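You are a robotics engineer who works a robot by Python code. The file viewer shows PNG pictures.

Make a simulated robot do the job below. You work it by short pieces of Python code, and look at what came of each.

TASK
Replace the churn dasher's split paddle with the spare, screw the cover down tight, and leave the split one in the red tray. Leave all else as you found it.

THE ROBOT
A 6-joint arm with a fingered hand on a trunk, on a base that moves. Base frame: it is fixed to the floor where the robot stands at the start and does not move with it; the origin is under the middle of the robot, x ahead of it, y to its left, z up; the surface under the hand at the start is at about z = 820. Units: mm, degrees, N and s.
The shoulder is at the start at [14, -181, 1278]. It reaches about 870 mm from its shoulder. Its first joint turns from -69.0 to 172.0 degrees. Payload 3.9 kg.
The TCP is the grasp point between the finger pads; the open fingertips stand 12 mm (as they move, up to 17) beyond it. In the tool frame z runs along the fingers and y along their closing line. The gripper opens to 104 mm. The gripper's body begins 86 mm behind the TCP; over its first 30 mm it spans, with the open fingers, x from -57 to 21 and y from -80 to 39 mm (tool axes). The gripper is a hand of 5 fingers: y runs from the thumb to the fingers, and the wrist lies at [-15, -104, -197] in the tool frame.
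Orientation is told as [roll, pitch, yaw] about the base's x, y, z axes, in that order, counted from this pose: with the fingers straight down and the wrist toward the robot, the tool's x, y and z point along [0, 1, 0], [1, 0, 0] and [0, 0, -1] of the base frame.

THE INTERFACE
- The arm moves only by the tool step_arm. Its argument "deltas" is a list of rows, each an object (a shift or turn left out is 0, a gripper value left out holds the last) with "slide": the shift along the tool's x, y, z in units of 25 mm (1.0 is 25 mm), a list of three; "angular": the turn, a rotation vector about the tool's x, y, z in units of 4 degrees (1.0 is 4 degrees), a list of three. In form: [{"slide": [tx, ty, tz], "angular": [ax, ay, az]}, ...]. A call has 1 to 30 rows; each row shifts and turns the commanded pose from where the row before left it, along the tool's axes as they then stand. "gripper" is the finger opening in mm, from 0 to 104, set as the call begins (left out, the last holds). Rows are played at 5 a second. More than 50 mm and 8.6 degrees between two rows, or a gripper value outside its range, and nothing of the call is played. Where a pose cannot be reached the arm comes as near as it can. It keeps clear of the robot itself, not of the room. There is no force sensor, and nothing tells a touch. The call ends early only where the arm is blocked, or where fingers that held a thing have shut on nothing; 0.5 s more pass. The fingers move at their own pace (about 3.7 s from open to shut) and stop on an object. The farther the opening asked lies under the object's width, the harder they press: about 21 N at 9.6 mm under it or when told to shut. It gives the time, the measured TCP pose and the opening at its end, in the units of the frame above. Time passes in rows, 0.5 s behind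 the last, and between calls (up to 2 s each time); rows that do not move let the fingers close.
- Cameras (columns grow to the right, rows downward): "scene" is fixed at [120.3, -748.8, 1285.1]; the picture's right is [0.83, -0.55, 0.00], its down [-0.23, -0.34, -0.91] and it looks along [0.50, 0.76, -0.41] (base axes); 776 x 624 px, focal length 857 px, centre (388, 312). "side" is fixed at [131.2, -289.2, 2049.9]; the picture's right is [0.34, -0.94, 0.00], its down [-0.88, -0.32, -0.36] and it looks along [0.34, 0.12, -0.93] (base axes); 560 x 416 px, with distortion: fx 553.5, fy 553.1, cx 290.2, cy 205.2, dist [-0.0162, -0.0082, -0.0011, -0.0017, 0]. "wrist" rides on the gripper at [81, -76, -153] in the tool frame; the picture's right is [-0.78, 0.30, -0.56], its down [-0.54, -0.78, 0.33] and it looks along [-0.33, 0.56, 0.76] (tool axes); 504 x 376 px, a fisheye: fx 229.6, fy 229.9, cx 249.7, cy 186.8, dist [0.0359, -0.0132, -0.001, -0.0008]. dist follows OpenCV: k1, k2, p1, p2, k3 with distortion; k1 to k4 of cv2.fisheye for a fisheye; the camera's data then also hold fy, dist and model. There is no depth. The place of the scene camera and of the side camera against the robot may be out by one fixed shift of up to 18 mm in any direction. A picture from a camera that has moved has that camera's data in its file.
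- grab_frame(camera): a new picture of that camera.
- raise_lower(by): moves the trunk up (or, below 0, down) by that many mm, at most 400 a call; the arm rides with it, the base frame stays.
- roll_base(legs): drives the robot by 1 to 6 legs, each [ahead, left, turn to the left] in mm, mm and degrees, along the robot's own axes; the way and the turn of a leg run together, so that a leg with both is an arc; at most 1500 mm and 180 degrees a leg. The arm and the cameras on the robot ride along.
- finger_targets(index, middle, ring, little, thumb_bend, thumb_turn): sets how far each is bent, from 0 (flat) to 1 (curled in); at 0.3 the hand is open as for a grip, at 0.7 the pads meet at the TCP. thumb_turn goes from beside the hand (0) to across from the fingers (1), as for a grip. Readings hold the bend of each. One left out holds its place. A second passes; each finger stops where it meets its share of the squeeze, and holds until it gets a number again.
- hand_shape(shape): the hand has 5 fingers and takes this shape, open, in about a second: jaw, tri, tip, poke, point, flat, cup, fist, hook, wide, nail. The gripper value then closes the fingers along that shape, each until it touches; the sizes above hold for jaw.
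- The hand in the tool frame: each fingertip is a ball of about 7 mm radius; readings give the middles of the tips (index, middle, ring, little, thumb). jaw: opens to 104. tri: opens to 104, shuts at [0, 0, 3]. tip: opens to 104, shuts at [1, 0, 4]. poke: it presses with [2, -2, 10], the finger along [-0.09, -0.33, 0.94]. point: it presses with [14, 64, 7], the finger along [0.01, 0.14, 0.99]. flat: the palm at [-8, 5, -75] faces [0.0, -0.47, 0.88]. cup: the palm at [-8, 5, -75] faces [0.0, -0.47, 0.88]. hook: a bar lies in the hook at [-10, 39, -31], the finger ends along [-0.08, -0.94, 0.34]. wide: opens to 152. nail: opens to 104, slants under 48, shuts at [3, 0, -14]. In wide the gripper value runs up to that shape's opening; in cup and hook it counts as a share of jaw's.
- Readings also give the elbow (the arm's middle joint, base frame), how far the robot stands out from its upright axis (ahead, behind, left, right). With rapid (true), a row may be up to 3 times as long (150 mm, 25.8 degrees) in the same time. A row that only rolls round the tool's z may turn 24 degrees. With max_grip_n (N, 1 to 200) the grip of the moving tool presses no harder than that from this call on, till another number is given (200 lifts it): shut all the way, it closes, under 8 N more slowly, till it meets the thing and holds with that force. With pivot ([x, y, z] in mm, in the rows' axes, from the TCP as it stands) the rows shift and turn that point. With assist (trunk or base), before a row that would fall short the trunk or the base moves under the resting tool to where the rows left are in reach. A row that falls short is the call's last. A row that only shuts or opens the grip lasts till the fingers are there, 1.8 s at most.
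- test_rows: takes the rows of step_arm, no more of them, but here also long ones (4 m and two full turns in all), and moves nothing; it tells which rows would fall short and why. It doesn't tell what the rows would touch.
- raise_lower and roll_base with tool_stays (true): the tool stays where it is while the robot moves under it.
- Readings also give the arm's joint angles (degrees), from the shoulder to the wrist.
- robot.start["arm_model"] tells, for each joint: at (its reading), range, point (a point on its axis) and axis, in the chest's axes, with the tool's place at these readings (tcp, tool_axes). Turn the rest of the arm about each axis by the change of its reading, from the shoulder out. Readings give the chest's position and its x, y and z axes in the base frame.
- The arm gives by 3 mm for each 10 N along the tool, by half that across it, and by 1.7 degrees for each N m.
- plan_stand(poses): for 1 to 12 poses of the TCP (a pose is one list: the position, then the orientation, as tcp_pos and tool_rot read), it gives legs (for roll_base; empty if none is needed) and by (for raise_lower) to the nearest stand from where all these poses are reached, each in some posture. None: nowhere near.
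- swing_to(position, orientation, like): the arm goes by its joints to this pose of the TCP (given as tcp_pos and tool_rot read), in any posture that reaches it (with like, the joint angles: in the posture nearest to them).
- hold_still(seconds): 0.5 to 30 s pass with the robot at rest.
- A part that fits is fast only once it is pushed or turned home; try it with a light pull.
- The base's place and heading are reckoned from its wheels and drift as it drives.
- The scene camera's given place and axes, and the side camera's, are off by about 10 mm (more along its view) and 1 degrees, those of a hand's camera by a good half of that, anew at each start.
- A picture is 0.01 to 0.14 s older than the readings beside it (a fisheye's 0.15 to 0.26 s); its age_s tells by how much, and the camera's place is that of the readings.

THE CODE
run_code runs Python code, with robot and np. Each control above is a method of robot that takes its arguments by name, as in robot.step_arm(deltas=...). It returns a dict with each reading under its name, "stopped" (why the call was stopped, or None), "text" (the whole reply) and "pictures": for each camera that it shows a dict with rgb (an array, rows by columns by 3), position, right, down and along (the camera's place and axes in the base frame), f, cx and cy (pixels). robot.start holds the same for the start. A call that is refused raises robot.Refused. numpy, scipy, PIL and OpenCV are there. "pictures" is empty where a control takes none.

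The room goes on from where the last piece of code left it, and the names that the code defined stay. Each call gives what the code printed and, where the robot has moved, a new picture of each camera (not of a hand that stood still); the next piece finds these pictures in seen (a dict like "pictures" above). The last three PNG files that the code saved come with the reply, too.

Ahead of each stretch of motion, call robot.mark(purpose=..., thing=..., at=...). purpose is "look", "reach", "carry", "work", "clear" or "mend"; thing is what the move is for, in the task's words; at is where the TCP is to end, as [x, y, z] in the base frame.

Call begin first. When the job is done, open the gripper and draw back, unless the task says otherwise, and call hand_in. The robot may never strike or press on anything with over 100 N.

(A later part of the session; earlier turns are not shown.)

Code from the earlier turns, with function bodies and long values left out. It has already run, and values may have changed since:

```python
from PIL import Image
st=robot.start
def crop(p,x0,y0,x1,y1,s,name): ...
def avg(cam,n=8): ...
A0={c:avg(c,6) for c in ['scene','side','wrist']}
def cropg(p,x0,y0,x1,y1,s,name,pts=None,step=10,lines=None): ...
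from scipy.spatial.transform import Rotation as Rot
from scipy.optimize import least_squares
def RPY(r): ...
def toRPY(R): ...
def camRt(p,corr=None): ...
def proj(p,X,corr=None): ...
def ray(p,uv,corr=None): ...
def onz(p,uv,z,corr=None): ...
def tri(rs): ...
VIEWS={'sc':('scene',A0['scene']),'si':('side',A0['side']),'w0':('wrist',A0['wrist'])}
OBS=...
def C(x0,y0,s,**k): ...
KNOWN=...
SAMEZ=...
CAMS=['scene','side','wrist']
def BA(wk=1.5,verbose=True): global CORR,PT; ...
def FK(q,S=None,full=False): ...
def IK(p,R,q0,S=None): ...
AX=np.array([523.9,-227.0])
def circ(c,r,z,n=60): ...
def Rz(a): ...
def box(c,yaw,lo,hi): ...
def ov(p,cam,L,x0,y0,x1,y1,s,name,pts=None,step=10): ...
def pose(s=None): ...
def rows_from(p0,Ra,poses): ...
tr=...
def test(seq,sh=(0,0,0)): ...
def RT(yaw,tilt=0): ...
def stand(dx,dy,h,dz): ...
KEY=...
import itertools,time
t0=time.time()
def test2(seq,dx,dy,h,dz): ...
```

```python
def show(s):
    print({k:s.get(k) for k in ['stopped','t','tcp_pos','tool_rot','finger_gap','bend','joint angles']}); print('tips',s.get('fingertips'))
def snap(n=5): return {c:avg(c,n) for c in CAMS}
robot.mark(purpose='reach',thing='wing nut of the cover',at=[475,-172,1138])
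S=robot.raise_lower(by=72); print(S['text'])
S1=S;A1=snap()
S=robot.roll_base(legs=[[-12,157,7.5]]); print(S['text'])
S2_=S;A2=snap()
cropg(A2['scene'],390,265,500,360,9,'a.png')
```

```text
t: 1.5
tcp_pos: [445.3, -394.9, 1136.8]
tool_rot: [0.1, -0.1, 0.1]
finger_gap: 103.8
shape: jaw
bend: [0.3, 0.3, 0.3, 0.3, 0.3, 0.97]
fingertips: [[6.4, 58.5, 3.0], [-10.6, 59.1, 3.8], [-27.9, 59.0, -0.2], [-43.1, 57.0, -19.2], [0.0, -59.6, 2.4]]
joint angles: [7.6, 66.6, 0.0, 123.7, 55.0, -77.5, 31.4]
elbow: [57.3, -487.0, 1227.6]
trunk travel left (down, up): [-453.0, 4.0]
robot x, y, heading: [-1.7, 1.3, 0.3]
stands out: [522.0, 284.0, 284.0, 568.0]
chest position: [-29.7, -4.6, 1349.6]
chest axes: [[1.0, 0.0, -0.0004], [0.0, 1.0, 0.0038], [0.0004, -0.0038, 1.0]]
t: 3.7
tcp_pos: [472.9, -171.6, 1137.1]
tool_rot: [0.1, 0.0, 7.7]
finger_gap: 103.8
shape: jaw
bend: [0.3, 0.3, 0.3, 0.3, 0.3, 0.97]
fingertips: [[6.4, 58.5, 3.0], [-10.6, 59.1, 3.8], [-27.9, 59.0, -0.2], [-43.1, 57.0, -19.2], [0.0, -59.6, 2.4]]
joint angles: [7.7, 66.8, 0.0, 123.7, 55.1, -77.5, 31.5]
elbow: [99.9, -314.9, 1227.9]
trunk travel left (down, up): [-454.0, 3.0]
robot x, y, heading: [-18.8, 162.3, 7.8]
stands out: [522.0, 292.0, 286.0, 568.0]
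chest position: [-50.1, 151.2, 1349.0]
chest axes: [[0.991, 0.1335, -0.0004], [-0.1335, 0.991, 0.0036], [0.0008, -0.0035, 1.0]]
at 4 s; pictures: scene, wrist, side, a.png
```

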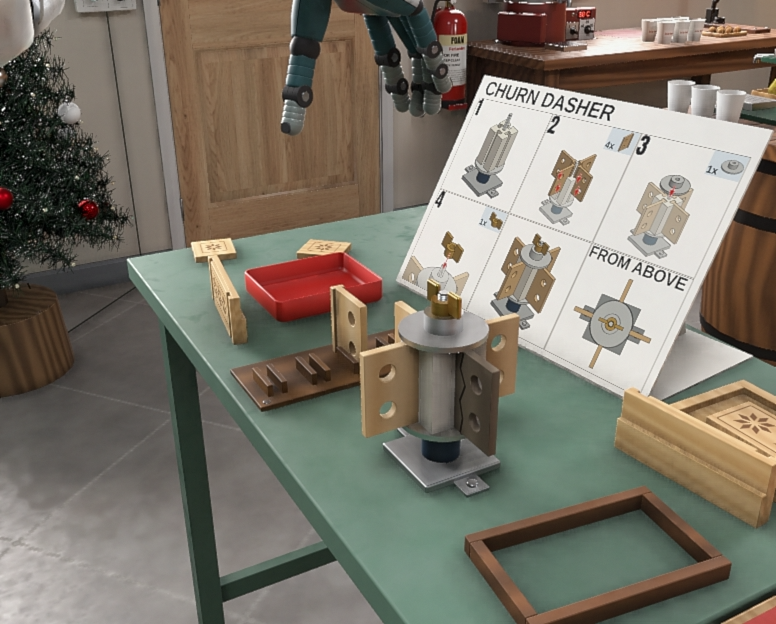

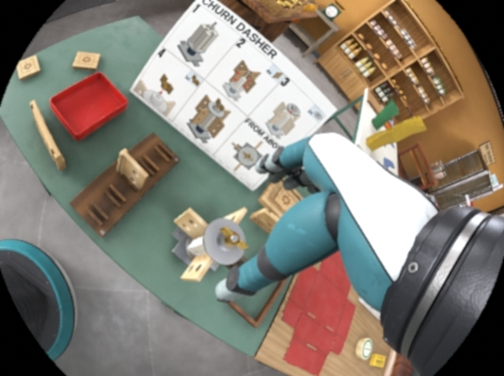

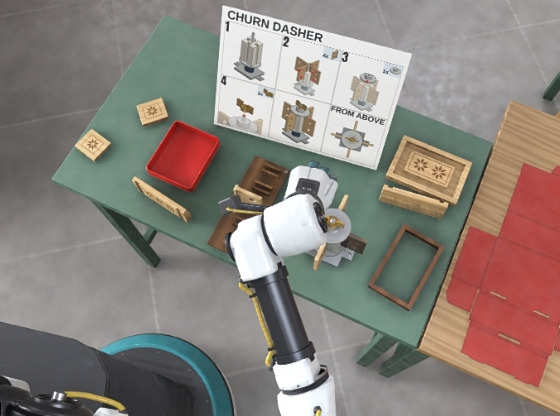

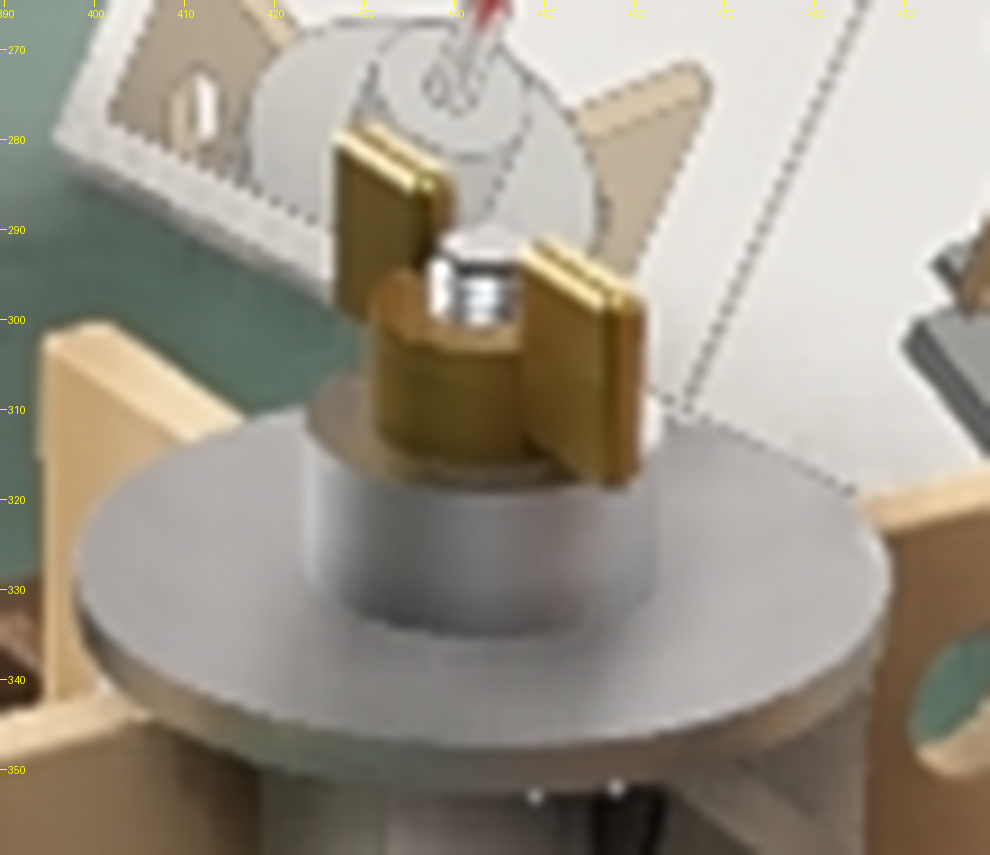

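```python
def tips(s): 
    p,R=pose(s); return p+np.array(s['fingertips'])@R.T
allP=np.array(list(PT.values()))
print(A2['scene']['position'],A2['side']['position'])
ov(A2['wrist'],'wrist',[],160,130,310,335,5,'a.png',pts=allP)
ov(A2['wrist'],'wrist',[],0,40,200,245,5,'b.png',pts=allP)
def ballov(p,cam,s,x0,y0,x1,y1,sc,name,extra=[]):
    R,t=camRt(p,CORR[cam]);L=list(extra)
    for c in tips(s):
        d=(c-t)/np.linalg.norm(c-t);u=np.cross(d,[0.1,0.2,1]);u/=np.linalg.norm(u);v=np.cross(d,u);a=np.linspace(0,2*np.pi,30)
        L.append(c+7*(np.outer(np.cos(a),u)+np.outer(np.sin(a),v)))
    return ov(p,cam,L,x0,y0,x1,y1,sc,name)
i1=ballov(A2['scene'],'scene',S2_,265,50,465,145,6,None);i2=ballov(A1['scene'],'scene',S1,420,130,680,240,4.6,None)
def stack(ims,name,h=False):
    if h:
        W=sum(i.width for i in ims);H=max(i.height for i in ims);o=Image.new('RGB',(W,H));x=0
        for i in ims:o.paste(i,(x,0));x+=i.width
    else:
        W=max(i.width for i in ims);H=sum(i.height for i in ims);o=Image.new('RGB',(W,H));y=0
        for i in ims:o.paste(i,(0,y));y+=i.height
    o.save(name)
stack([i1,i2],'c.png')
```

```text
[ 120.3 -748.8 1285.1] [ 131.2 -289.2 2049.9]
at 4 s; pictures: a.png, b.png, c.png
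```

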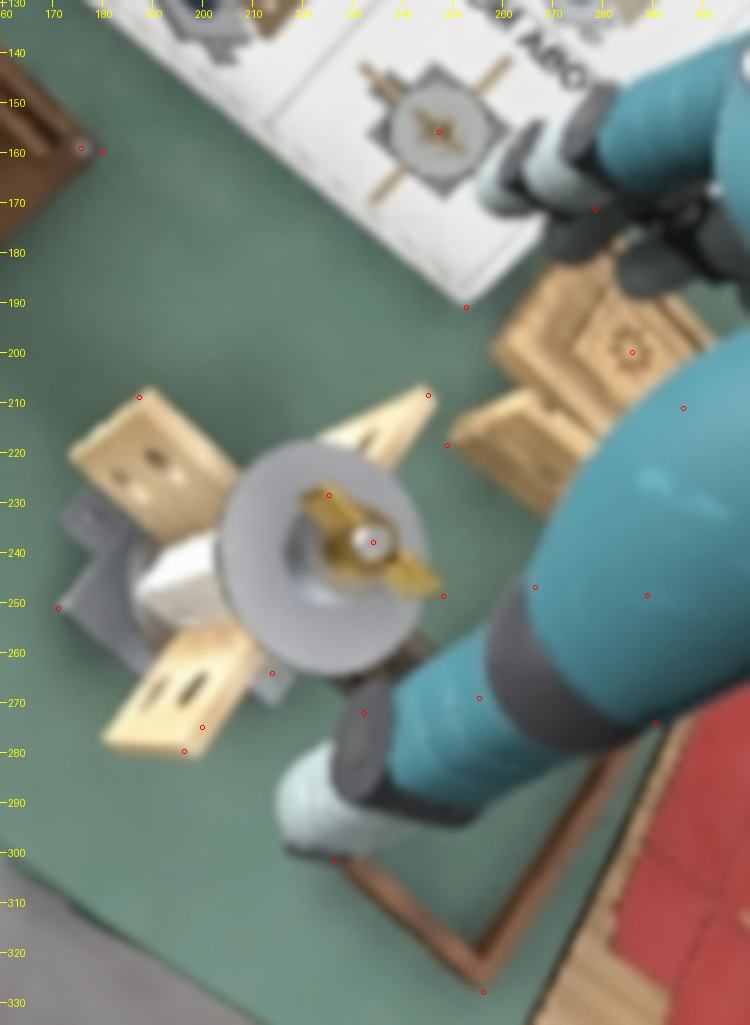

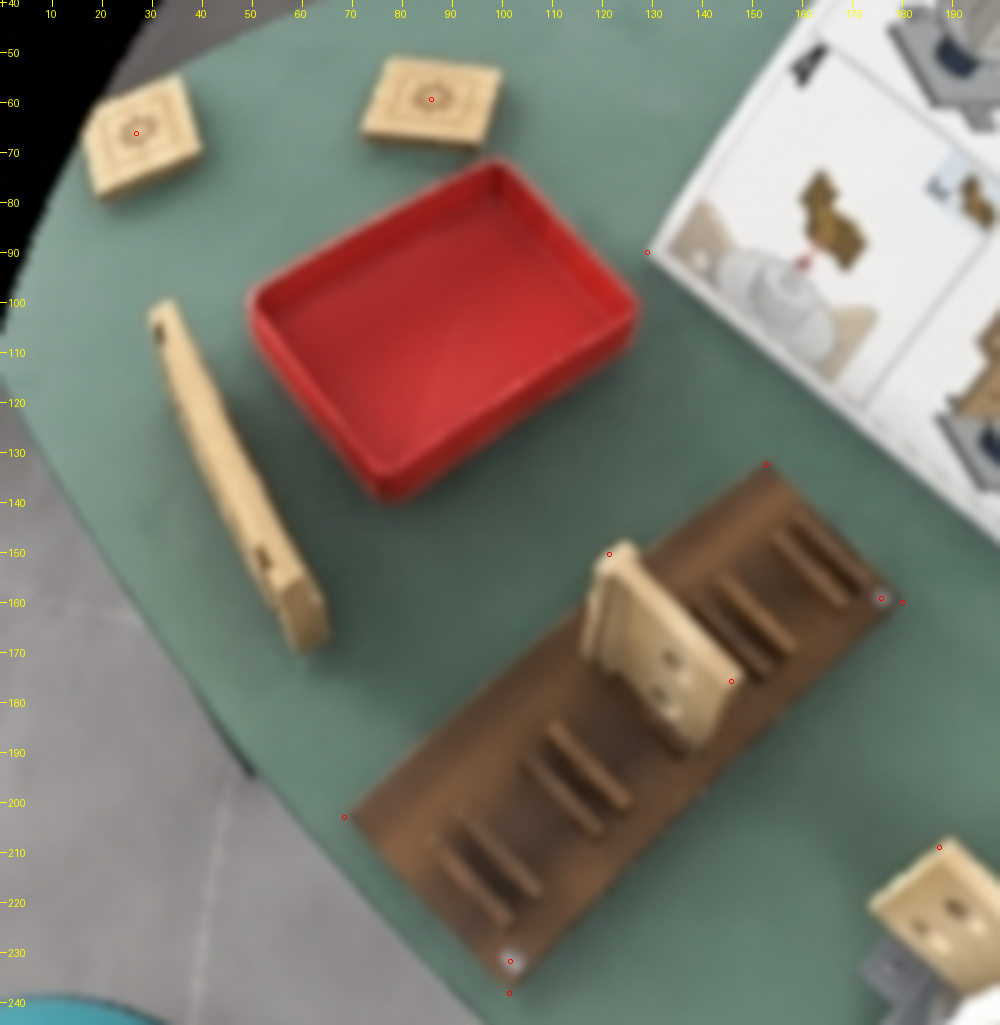

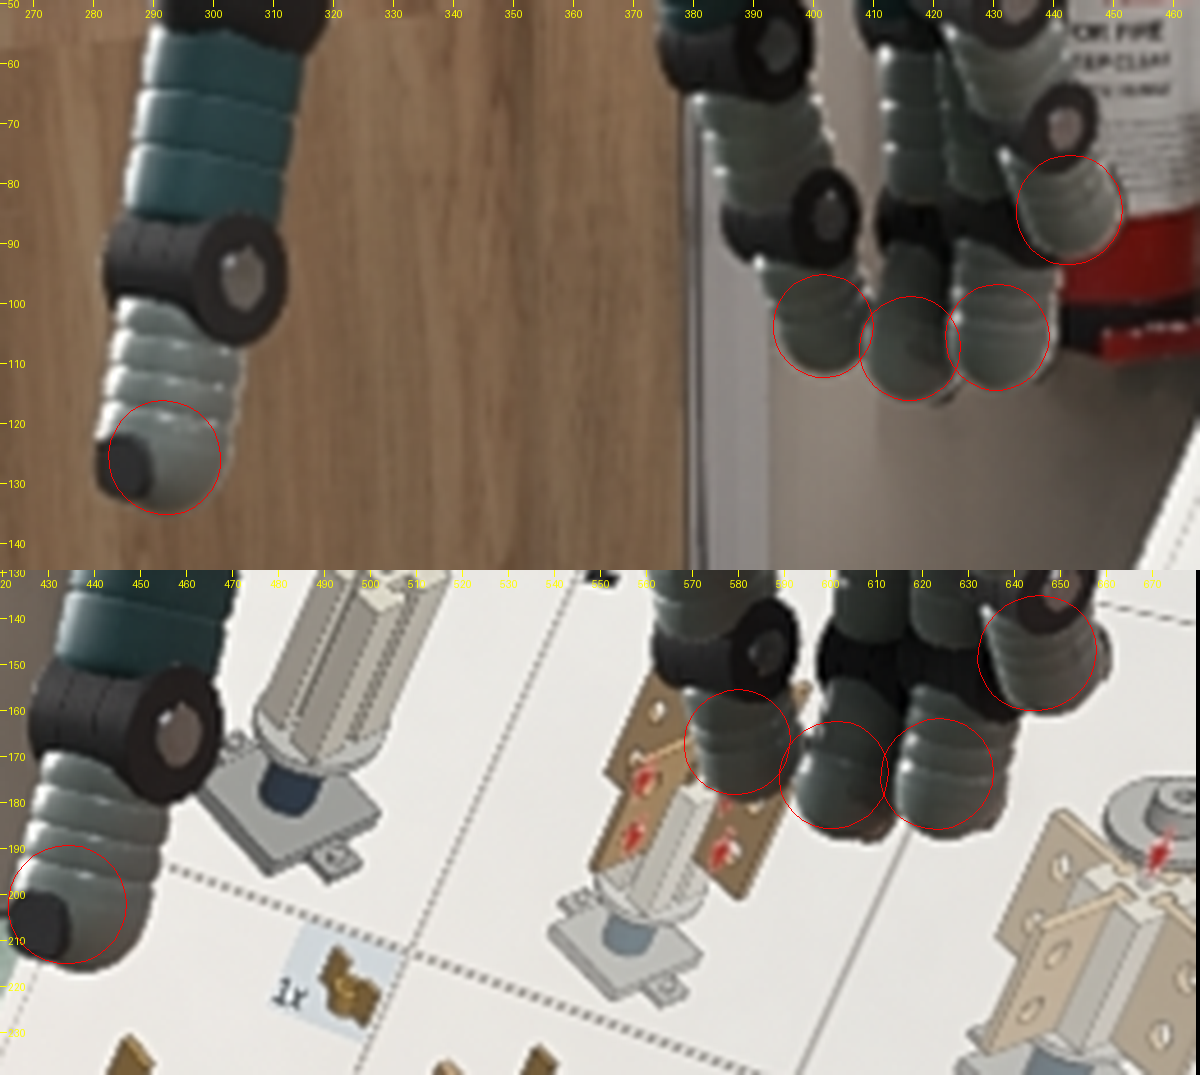

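```python
VIEWS['w2']=('wrist',A2['wrist'])
OBS['w2']=C(160,130,5,ab=(439,131),cr=(466,306),star1=(631,350),stud=(372,540),f4=(484,989),rs2=(82,148),b2=(58,606))
OBS['w2'].update(C(0,40,5,s3=(137,131),s4=(432,97),cl=(650,252),rc3=(767,463),rc2=(346,817),rs1=(511,961),so=(733,680),sr=(611,553)))
OBS['sc'].update(C(390,265,9,stud=(481,247)))
for v in OBS:
    for n in('wl','wr'): OBS[v].pop(n,None)
SAMEZ=[g for g in SAMEZ if g[0]!='wl']
t1=tips(S1);t2=tips(S2_)
KNOWN['sc']+=[(a,b+[1.2,.7]) for a,b in zip(t1,proj(A0['scene'],t1,CORR['scene']))]+[(a,b+[0.3,-.4]) for a,b in zip(t2,proj(A0['scene'],t2,CORR['scene']))]
BA(verbose=False)
AX=np.mean([PT[n][:2] for n in('pn','ps','pf','pl')],0);print(AX,{n:PT[n] for n in('stud','pn','ps','pf','pl','so','sr','e1')})
from scipy.spatial.transform import Slerp
from scipy.interpolate import PchipInterpolator
CMD=pose()
def plan(way,v=30,w=7.5,start=None,ease=2,smooth=0):
    p0,Ra=start or CMD
    Ps=[np.array(p0,float)]+[np.array(p,float) for p,_ in way];Rs=[Ra]+[R for _,R in way]
    D=[max(np.linalg.norm(Ps[i+1]-Ps[i])/v,np.degrees(Rot.from_matrix(Rs[i].T@Rs[i+1]).magnitude())/w,1e-4) for i in range(len(way))]
    s=np.concatenate([[0],np.cumsum(D)]);sl=Slerp(s,Rot.from_matrix(np.array(Rs)));Ps=np.array(Ps)
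    n=1
    while True:
        k=np.arange(n);vel=np.minimum(1,np.minimum(k+1,n-k)/(ease+1))
        if vel.sum()>=s[-1]:break
        n+=1
    u=np.minimum(np.cumsum(vel)/vel.sum()*s[-1],s[-1])
    def at(x):
        h=min(smooth,x,s[-1]-x);xs=np.linspace(x-h,x+h,9)
        return np.array([np.interp(xs,s,Ps[:,j]).mean() for j in range(3)])
    return [(at(x),sl(x).as_matrix()) for x in u]
def play(ps,check=True,**kw):
    global S,CMD
    for i in range(0,len(ps),30):
        part=ps[i:i+30];rows=rows_from(*CMD,part)
        if check:
            t=robot.test_rows(deltas=rows)['text']
            if not t.startswith('every'): raise Exception(t)
        S=robot.step_arm(deltas=rows,**kw);CMD=part[-1]
        if S['stopped']: print(S['text']);raise Exception('stopped')
    p,R=pose();print('err',p-CMD[0],np.degrees(Rot.from_matrix(R@CMD[1].T).as_rotvec()));show(S)
def go(way,v=30,w=7.5,ease=2,smooth=0,**kw): play(plan(way,v,w,ease=ease,smooth=smooth),**kw)
def grip(g,n=1,**kw): play([CMD]*n,check=False,gripper=g,**kw)
robot.mark(purpose='reach',thing='wing nut of the cover',at=[*AX,988])
S=robot.hand_shape(shape='tip');show(S)
go([([510,-212,1045],RT(-50)),([AX[0]-2,AX[1],1015],RT(-95))],gripper=66)
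A3=snap();S3=S
ballov(A3['scene'],'scene',S,360,170,560,360,5,'a.png');ballov(A3['wrist'],'wrist',S,170,140,330,310,6,'b.png')
```

```text
rms 0.40750199903929435
scene [-4.31 12.49 -4.71 -0.35  0.33  0.75] [1.4  1.36 1.24 0.12 0.14 0.11]
side [-6.69  0.43 12.72  0.43 -0.23  0.14] [4.41 5.46 2.22 0.27 0.21 0.1 ]
wrist [ 0.35  6.58 -3.2  -0.14  0.21  0.24] [0.81 0.84 0.75 0.16 0.16 0.11]
sc [ 0.32 -0.43  0.12 -1.   -0.03  0.11  1.29  0.45  0.7   1.15 -0.64 -0.49 -0.62 -0.48 -0.59 -0.45 -0.54 -0.35  0.06 -0.29 -0.29  0.37 -0.27  0.38
 -0.24  0.4  -0.2   0.44  0.06  0.52]
w0 [ 1.47  0.09 -0.27 -0.24  0.49  1.27 -1.25  0.87  0.51 -1.04]
[ 524.04 -226.77] {'stud': array([ 523.25, -226.97,  987.7 ]), 'pn': array([ 445.29, -219.35,  948.63]), 'ps': array([ 516.29, -305.69,  948.54]), 'pf': array([ 603.02, -234.47,  948.61]), 'pl': array([ 531.55, -147.55,  948.67]), 'so': array([549.82, -57.03, 905.18]), 'sr': array([556.2 ,   8.14, 905.16]), 'e1': array([ 671.23, -305.25,  819.37])}
{'stopped': None, 't': 4.6, 'tcp_pos': [472.8, -171.9, 1137.2], 'tool_rot': [0.1, 0.0, 7.7], 'finger_gap': 98.9, 'bend': [0.31, 0.9, 0.93, 0.92, 0.33, 0.97], 'joint angles': [7.7, 66.7, 0.0, 123.8, 55.1, -77.6, 31.5]}
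tips [[0.4, 57.7, 3.5], [-9.3, -4.0, -42.5], [-24.9, -7.3, -52.1], [-36.0, -9.1, -56.7], [0.0, -59.6, 2.4]]
err [ 1.16 -0.13  2.2 ] [ 0.1  -0.01  0.  ]
{'stopped': None, 't': 8.8, 'tcp_pos': [523.2, -226.9, 1017.2], 'tool_rot': [0.0, 0.1, -95.0], 'finger_gap': 66.4, 'bend': [0.44, 0.93, 0.95, 0.96, 0.44, 1.0], 'joint angles': [35.1, 15.6, 0.0, 73.5, -26.0, -109.9, 84.5]}
tips [[0.2, 40.4, 3.8], [-8.5, -4.3, -46.6], [-24.9, -7.5, -54.9], [-36.1, -8.1, -61.9], [-0.3, -42.0, 3.2]]
at 9 s; pictures: scene, wrist, side, a.png, b.png
```

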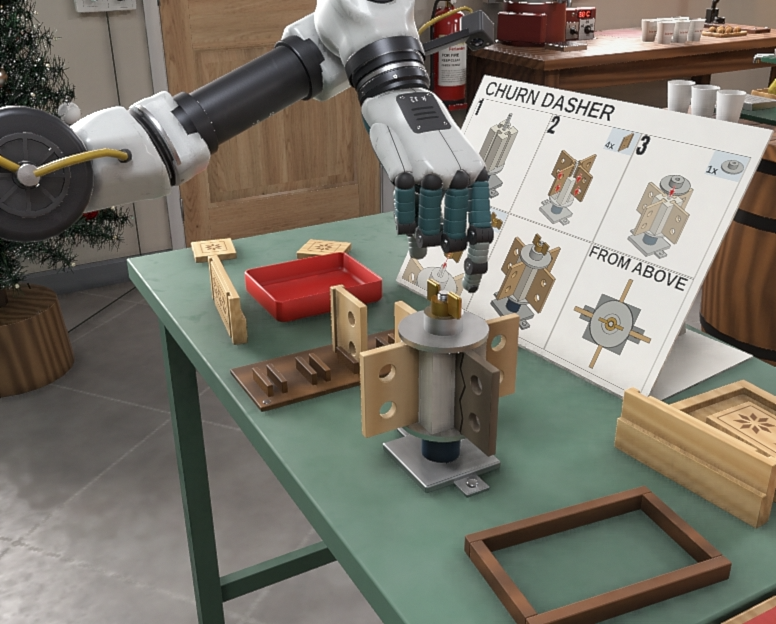

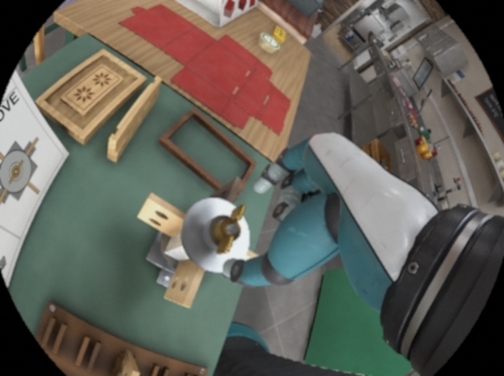

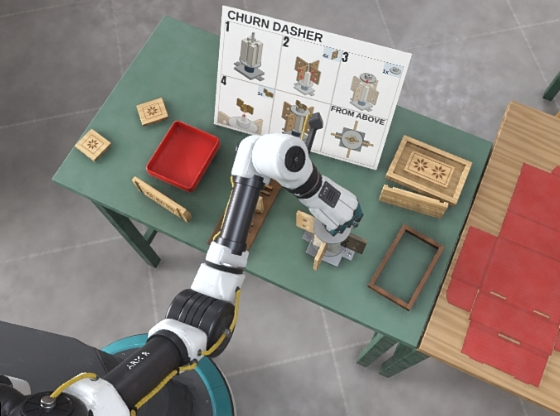

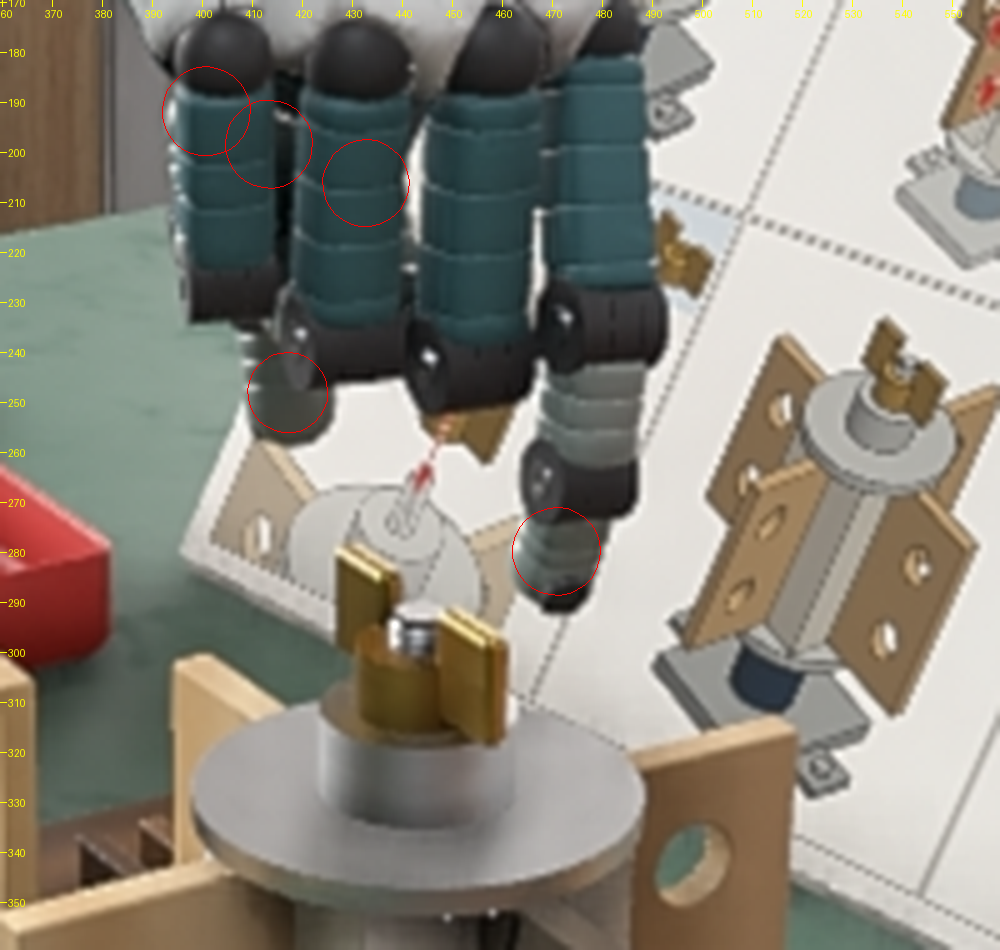

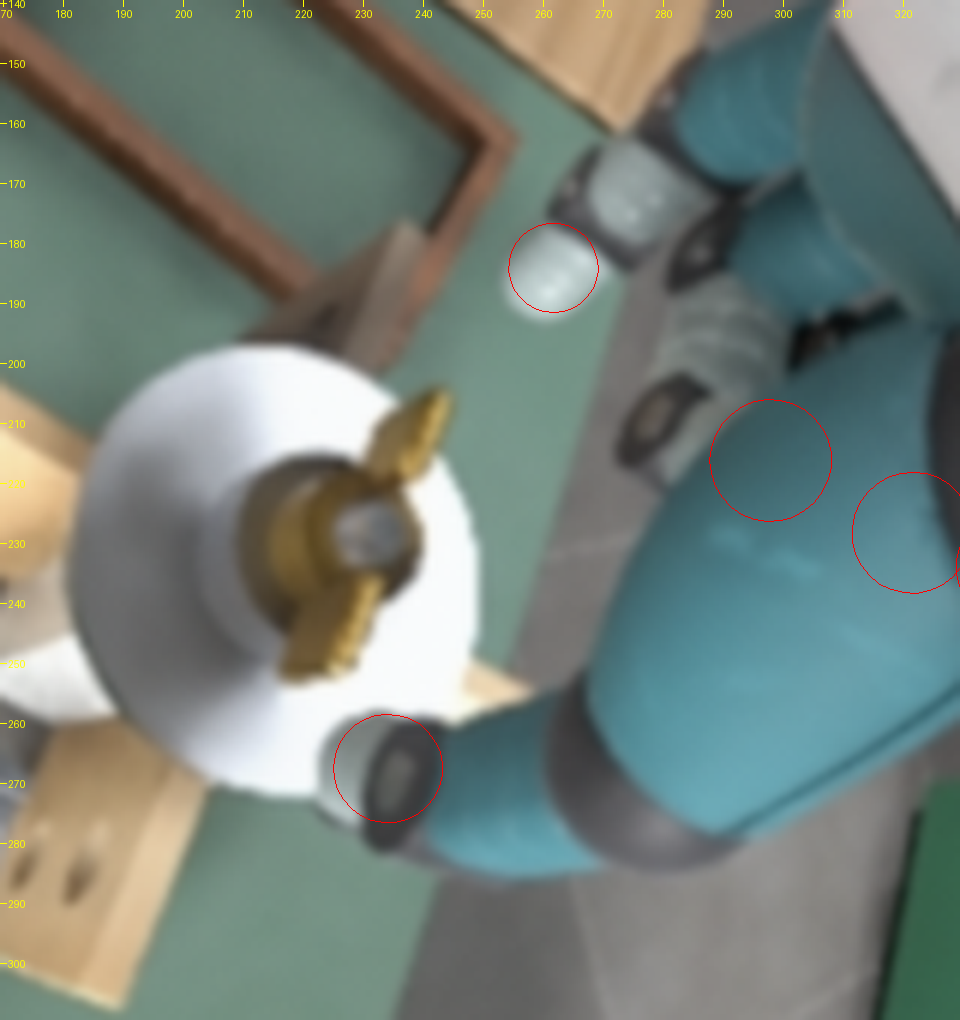

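```python
def nutL(c,yaw,z0):  # yaw: direction of wings, z0 bottom of hub
    return [circ(c,10,z0),circ(c,10,z0+14)]+box(c,yaw,(9,-2.5,z0+4.5),(24,2.5,z0+25))+box(c,yaw,(-24,-2.5,z0+4.5),(-9,2.5,z0+25))
def covL(c,z0): return [circ(c,39,z0),circ(c,39,z0+5),circ(c,17,z0+5),circ(c,17,z0+19)]
L=nutL(AX,84.5,968)+covL(AX,949.3)[1:]+[circ(AX,5,988)]
ov(A3['scene'],'scene',L,390,265,500,360,9,'a.png');ov(A3['wrist'],'wrist',L,175,190,265,280,10,'b.png')
ov(A3['wrist'],'wrist',[],0,40,270,376,3.5,'c.png',pts=np.array(list(PT.values())),step=20)
```

```text
at 9 s; pictures: a.png, b.png, c.png
```

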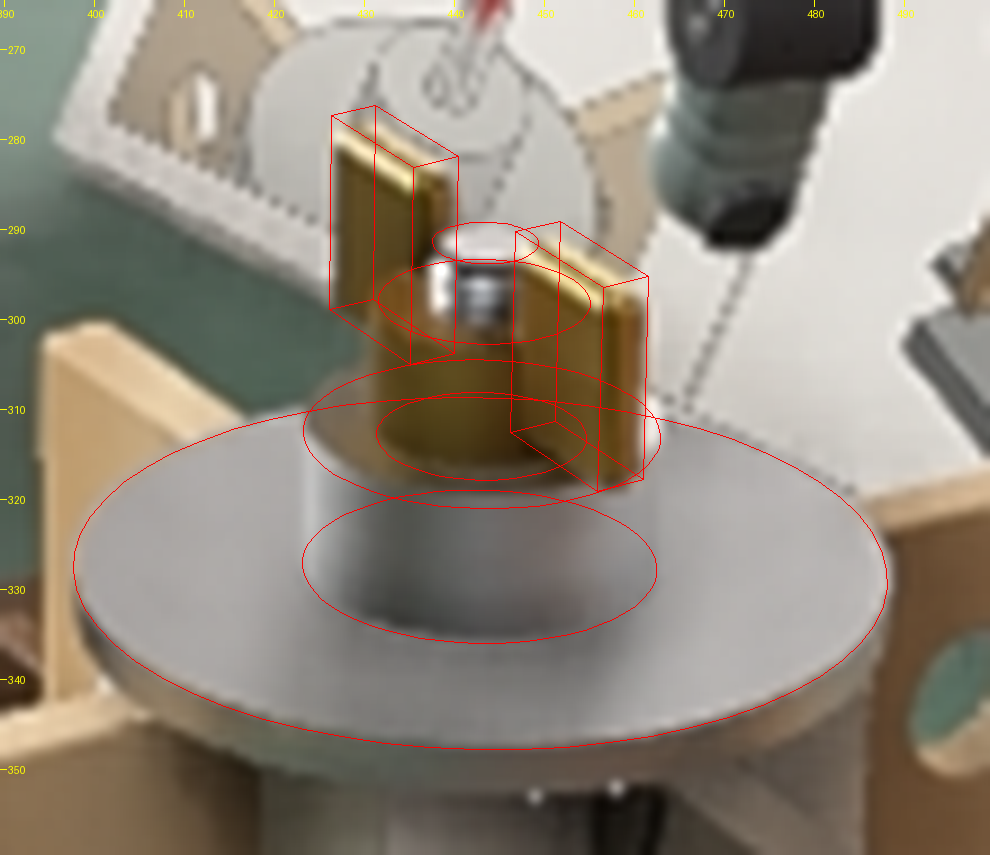

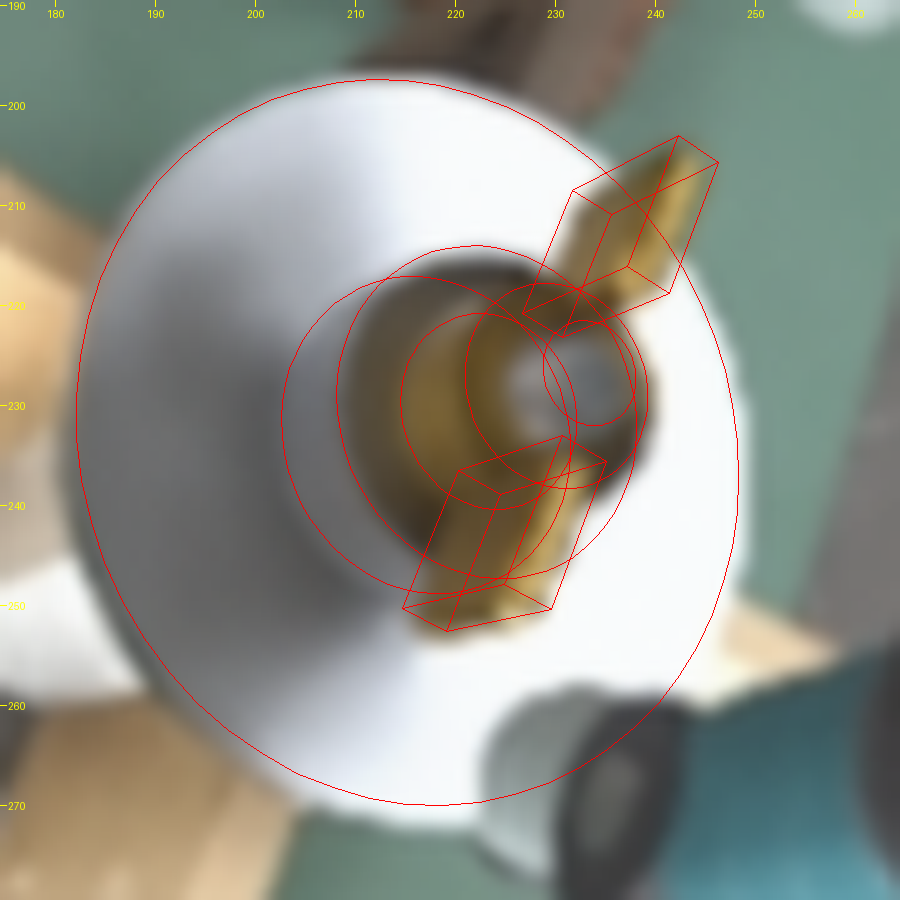

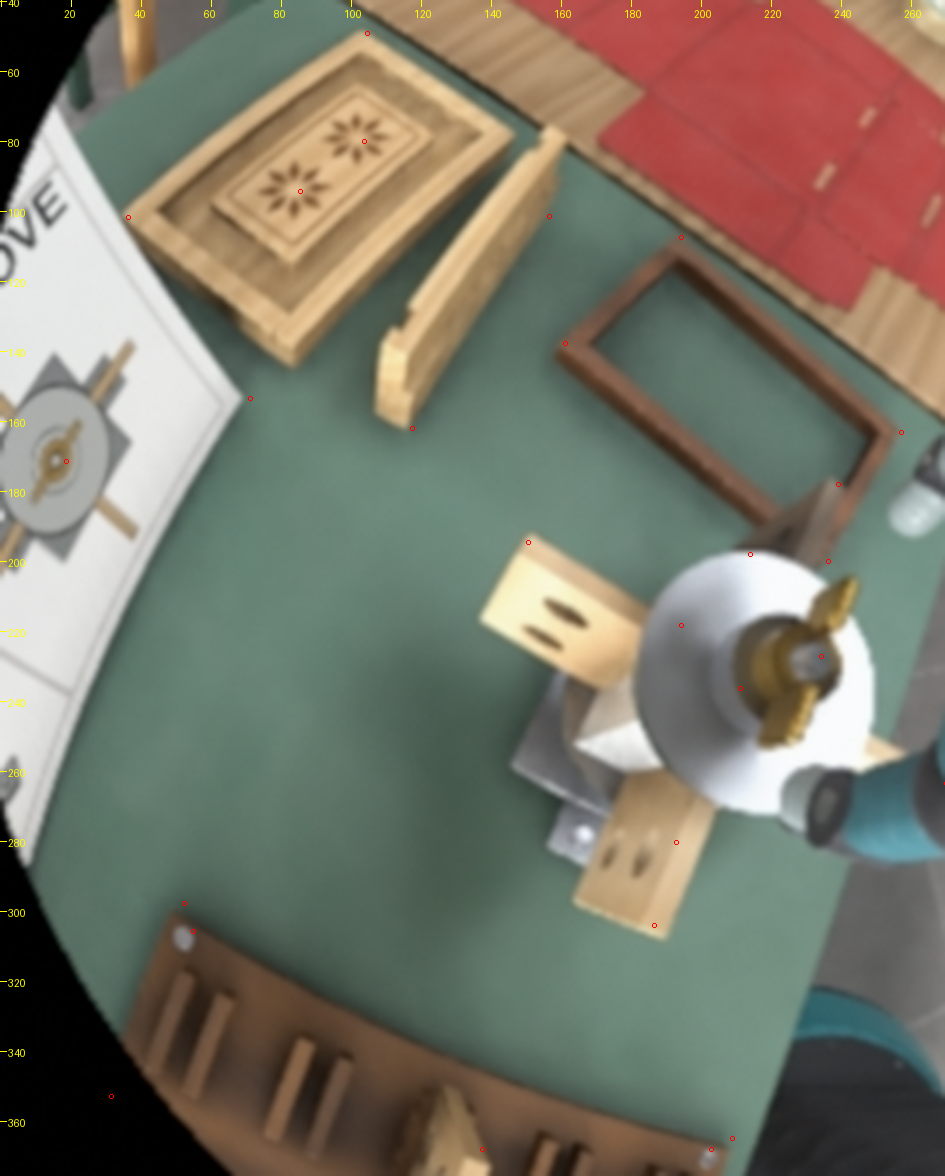

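```python
cropg(A3['wrist'],0,40,180,200,6,'a.png');cropg(A3['wrist'],125,95,270,315,5,'b.png');cropg(A3['wrist'],30,280,230,376,6,'c.png')
```

```text
at 9 s; pictures: a.png, b.png, c.png
```

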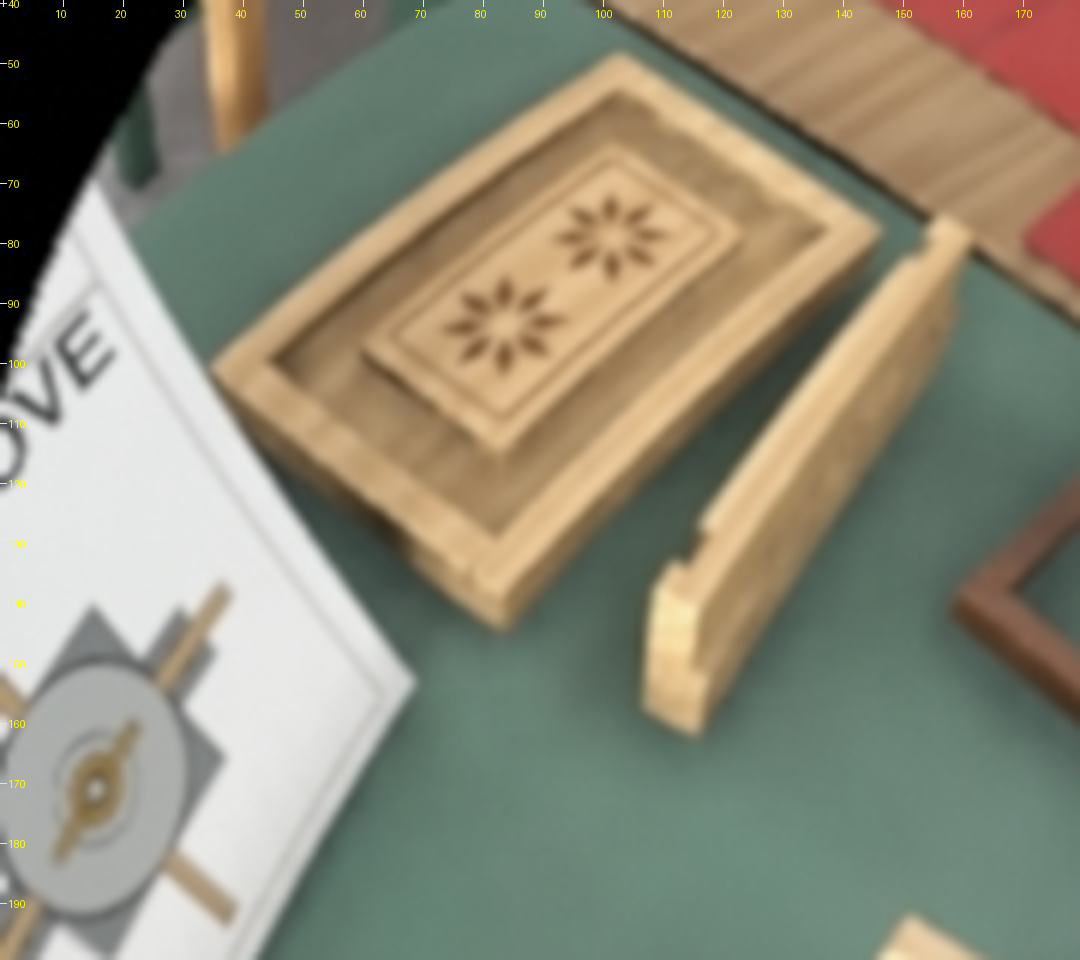

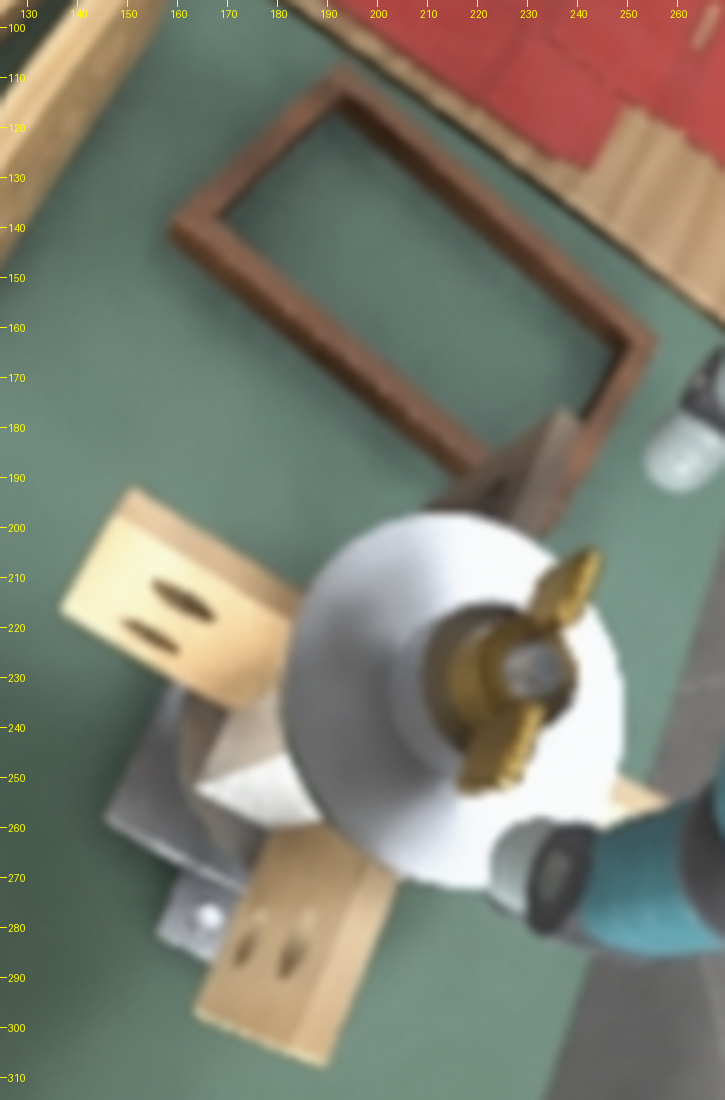

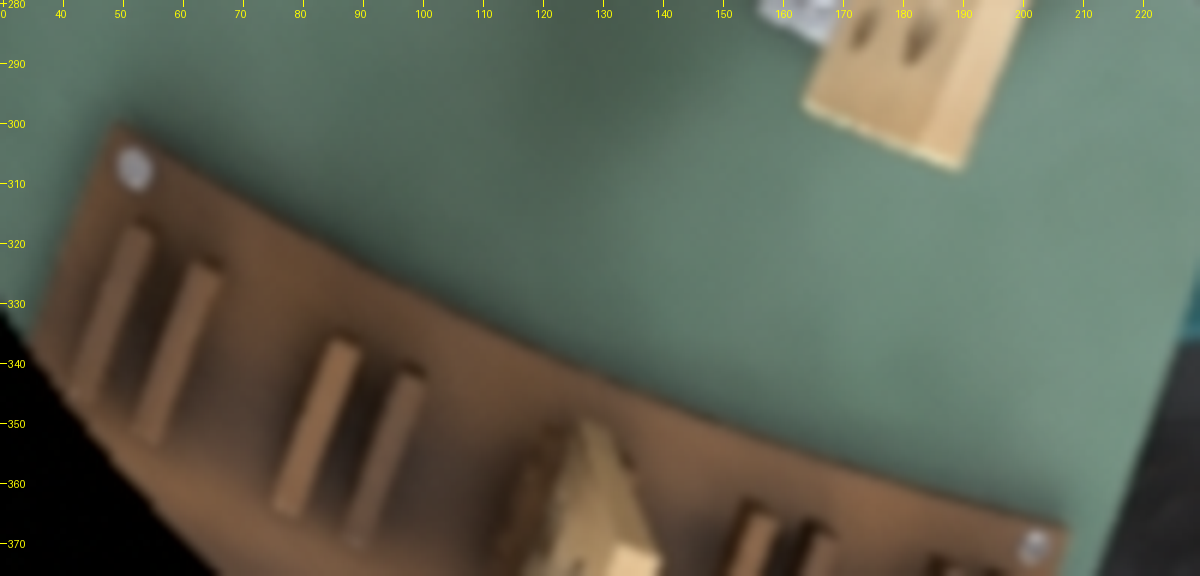

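```python
VIEWS['w3']=('wrist',A3['wrist'])
OBS['w3']=C(0,40,6,ab=(95,790),star1=(504,325),star2=(611,237),m1=(209,368),m2=(620,49),cr=(416,682),e1=(699,738))
OBS['w3'].update(C(125,95,5,f1=(170,218),f2=(341,66),f4=(659,341),pf=(125,498),pl=(313,1062),ps=(571,411)))
OBS['w3'].update(C(30,280,6,rs2=(134,169),rs1=(1034,546),rc4=(116,118),rc1=(1069,526),so=(639,550)))
t3=tips(S3)
KN=[('sc','w0',a,b) for a,b in KNOWN['sc'][:5]]+[('sc','w1',a,b) for a,b in KNOWN['sc'][5:10]]+[('sc','w2',a,b) for a,b in KNOWN['sc'][10:]]+[('w0','w0',a,b) for a,b in KNOWN['w0']]
k=C(360,170,5,i=(555,557),t=(289,400));KN+=[('sc','w3',t3[0],k['i']),('sc','w3',t3[4],k['t'])]
k=C(125,95,5,i=(680,455),t=(538,866));KN+=[('w3','w3',t3[0],k['i']),('w3','w3',t3[4],k['t'])]
POSES={'w0':np.array(st['tcp_pos']),'w1':np.array(S1['tcp_pos']),'w2':np.array(S2_['tcp_pos']),'w3':np.array(S3['tcp_pos'])}
def BA2(verbose=False):
    global CORR,PT,NZ
    names=sorted({n for v in OBS.values() for n in v});pn=list(POSES);o=21+6*len(pn)
    def toRep(X,pid,x):   # world -> as the robot reports it at that pose
        X=np.atleast_2d(X)
        if pid in('w0','w1'): X=X@Rz(x[20]).T+[x[18],x[19],0]
        d=x[21+6*pn.index(pid):][:6];c=POSES[pid]
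        return (X-c)@Rot.from_rotvec(np.radians(d[3:])).as_matrix().T+c+d[:3]
    def res(x,rep=False):
        co={c:x[6*i:6*i+6] for i,c in enumerate(CAMS)}; X=dict(zip(names,x[o:].reshape(-1,3))); r=[]
        for v in OBS:
            c,p=VIEWS[v]; ns=list(OBS[v]);Y=np.array([X[n] for n in ns])
            if c=='wrist':Y=toRep(Y,v,x)
            e=proj(p,Y,co[c])-np.array([OBS[v][n] for n in ns]);r.append((e/0.4).ravel())
            if rep: print(v,{n:np.round(a,1).tolist() for n,a in zip(ns,e) if np.abs(a).max()>.6})
        for v,pid,Xk,uv in KN:
            c,p=VIEWS[v]
            Y=Xk if c=='wrist' else 2*Xk-toRep(Xk,pid,x)[0]
            e=proj(p,Y,co[c])[0]-uv;r.append(e/1.2)
        for g in SAMEZ:
            z=np.array([X[n][2] for n in g if n in X]); r.append((z-z.mean())/0.4)
        r.append(co['scene']/[14,14,18,1,1,1]);r.append(co['side']/[14,14,18,1,1,1]);r.append(co['wrist']/[5,5,7,.6,.6,.6])
        r.append(x[18:21]/[3,3,.3]);r.append((x[21:o].reshape(-1,6)/[.3,.3,.3,.07,.07,.07]).ravel())
        return np.concatenate(r)
    X0=[PT[n] if n in PT else tri([ray(VIEWS[v][1],OBS[v][n],CORR[VIEWS[v][0]]) for v in OBS if n in OBS[v]])[0] for n in names]
    s=least_squares(res,np.concatenate([*[CORR[c] for c in CAMS],np.zeros(o-18),np.ravel(X0)]),loss='soft_l1',f_scale=2)
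    CORR={c:s.x[6*i:6*i+6] for i,c in enumerate(CAMS)}; PT=dict(zip(names,s.x[o:].reshape(-1,3)))
    sd=np.sqrt(np.diag(np.linalg.pinv(s.jac.T@s.jac)));res(s.x,True)
    print('rms',np.sqrt(np.mean(s.fun**2)),'drift',s.x[18:21],'\n',s.x[21:o].reshape(-1,6))
    for i,c in enumerate(CAMS): print(c,CORR[c],sd[6*i:6*i+6])
    for n in('stud','pn','ps','pf','pl','so','sr','e1'): print(n,PT[n],sd[o+3*names.index(n):][:3])
BA2()
AX=np.mean([PT[n][:2] for n in('pn','ps','pf','pl')],0);print(AX)
L=nutL(AX,84.5,968)+covL(AX,949.3)[1:]+[circ(AX,5,988)]
ov(A3['scene'],'scene',L,390,265,500,360,9,'a.png');ov(A3['wrist'],'wrist',L,175,190,265,280,10,'b.png')
```

```text
sc {'ps': [0.6, -0.5]}
si {'ts': [0.3, -0.9]}
w0 {'rc1': [-0.6, -0.3], 'f3': [1.1, -0.5], 'star2': [0.3, -0.7]}
w2 {}
w3 {'m2': [0.1, 0.6], 'f4': [-0.2, 0.7], 'pl': [-0.5, -1.1], 'ps': [0.1, 1.0]}
rms 0.6021360028376854 drift [-0.41 -1.56 -0.05] 
 [[ 0.04 -0.12 -0.29 -0.02  0.04  0.01]
 [-0.04  0.1   0.21 -0.    0.   -0.  ]
 [ 0.08 -0.09 -0.31 -0.   -0.03 -0.03]
 [-0.08  0.11  0.4   0.   -0.04  0.02]]
scene [-4.02 13.78  1.03 -0.12  0.36  0.53] [2.82 1.14 2.14 0.09 0.22 0.11]
side [-6.55  7.39 19.7   0.84 -0.23  0.05] [3.43 3.58 3.48 0.17 0.17 0.22]
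wrist [ 0.01  7.94 -0.87  0.21  0.33  0.36] [0.54 0.66 0.74 0.14 0.12 0.19]
stud [ 524.   -226.24  989.09] [0.54 0.52 0.7 ]
pn [ 446.55 -219.22  950.49] [0.54 0.65 0.72]
ps [ 517.34 -304.73  950.5 ] [0.6  0.6  0.69]
pf [ 603.31 -233.85  950.85] [0.58 0.6  0.71]
pl [ 531.72 -147.4   950.89] [0.57 0.61 0.71]
so [550.74 -57.1  907.52] [0.81 0.78 0.91]
sr [556.92   7.28 907.59] [1.08 1.05 0.96]
e1 [ 671.59 -303.6   822.79] [0.93 0.88 1.2 ]
[ 524.73 -226.3 ]
at 9 s; pictures: a.png, b.png
```

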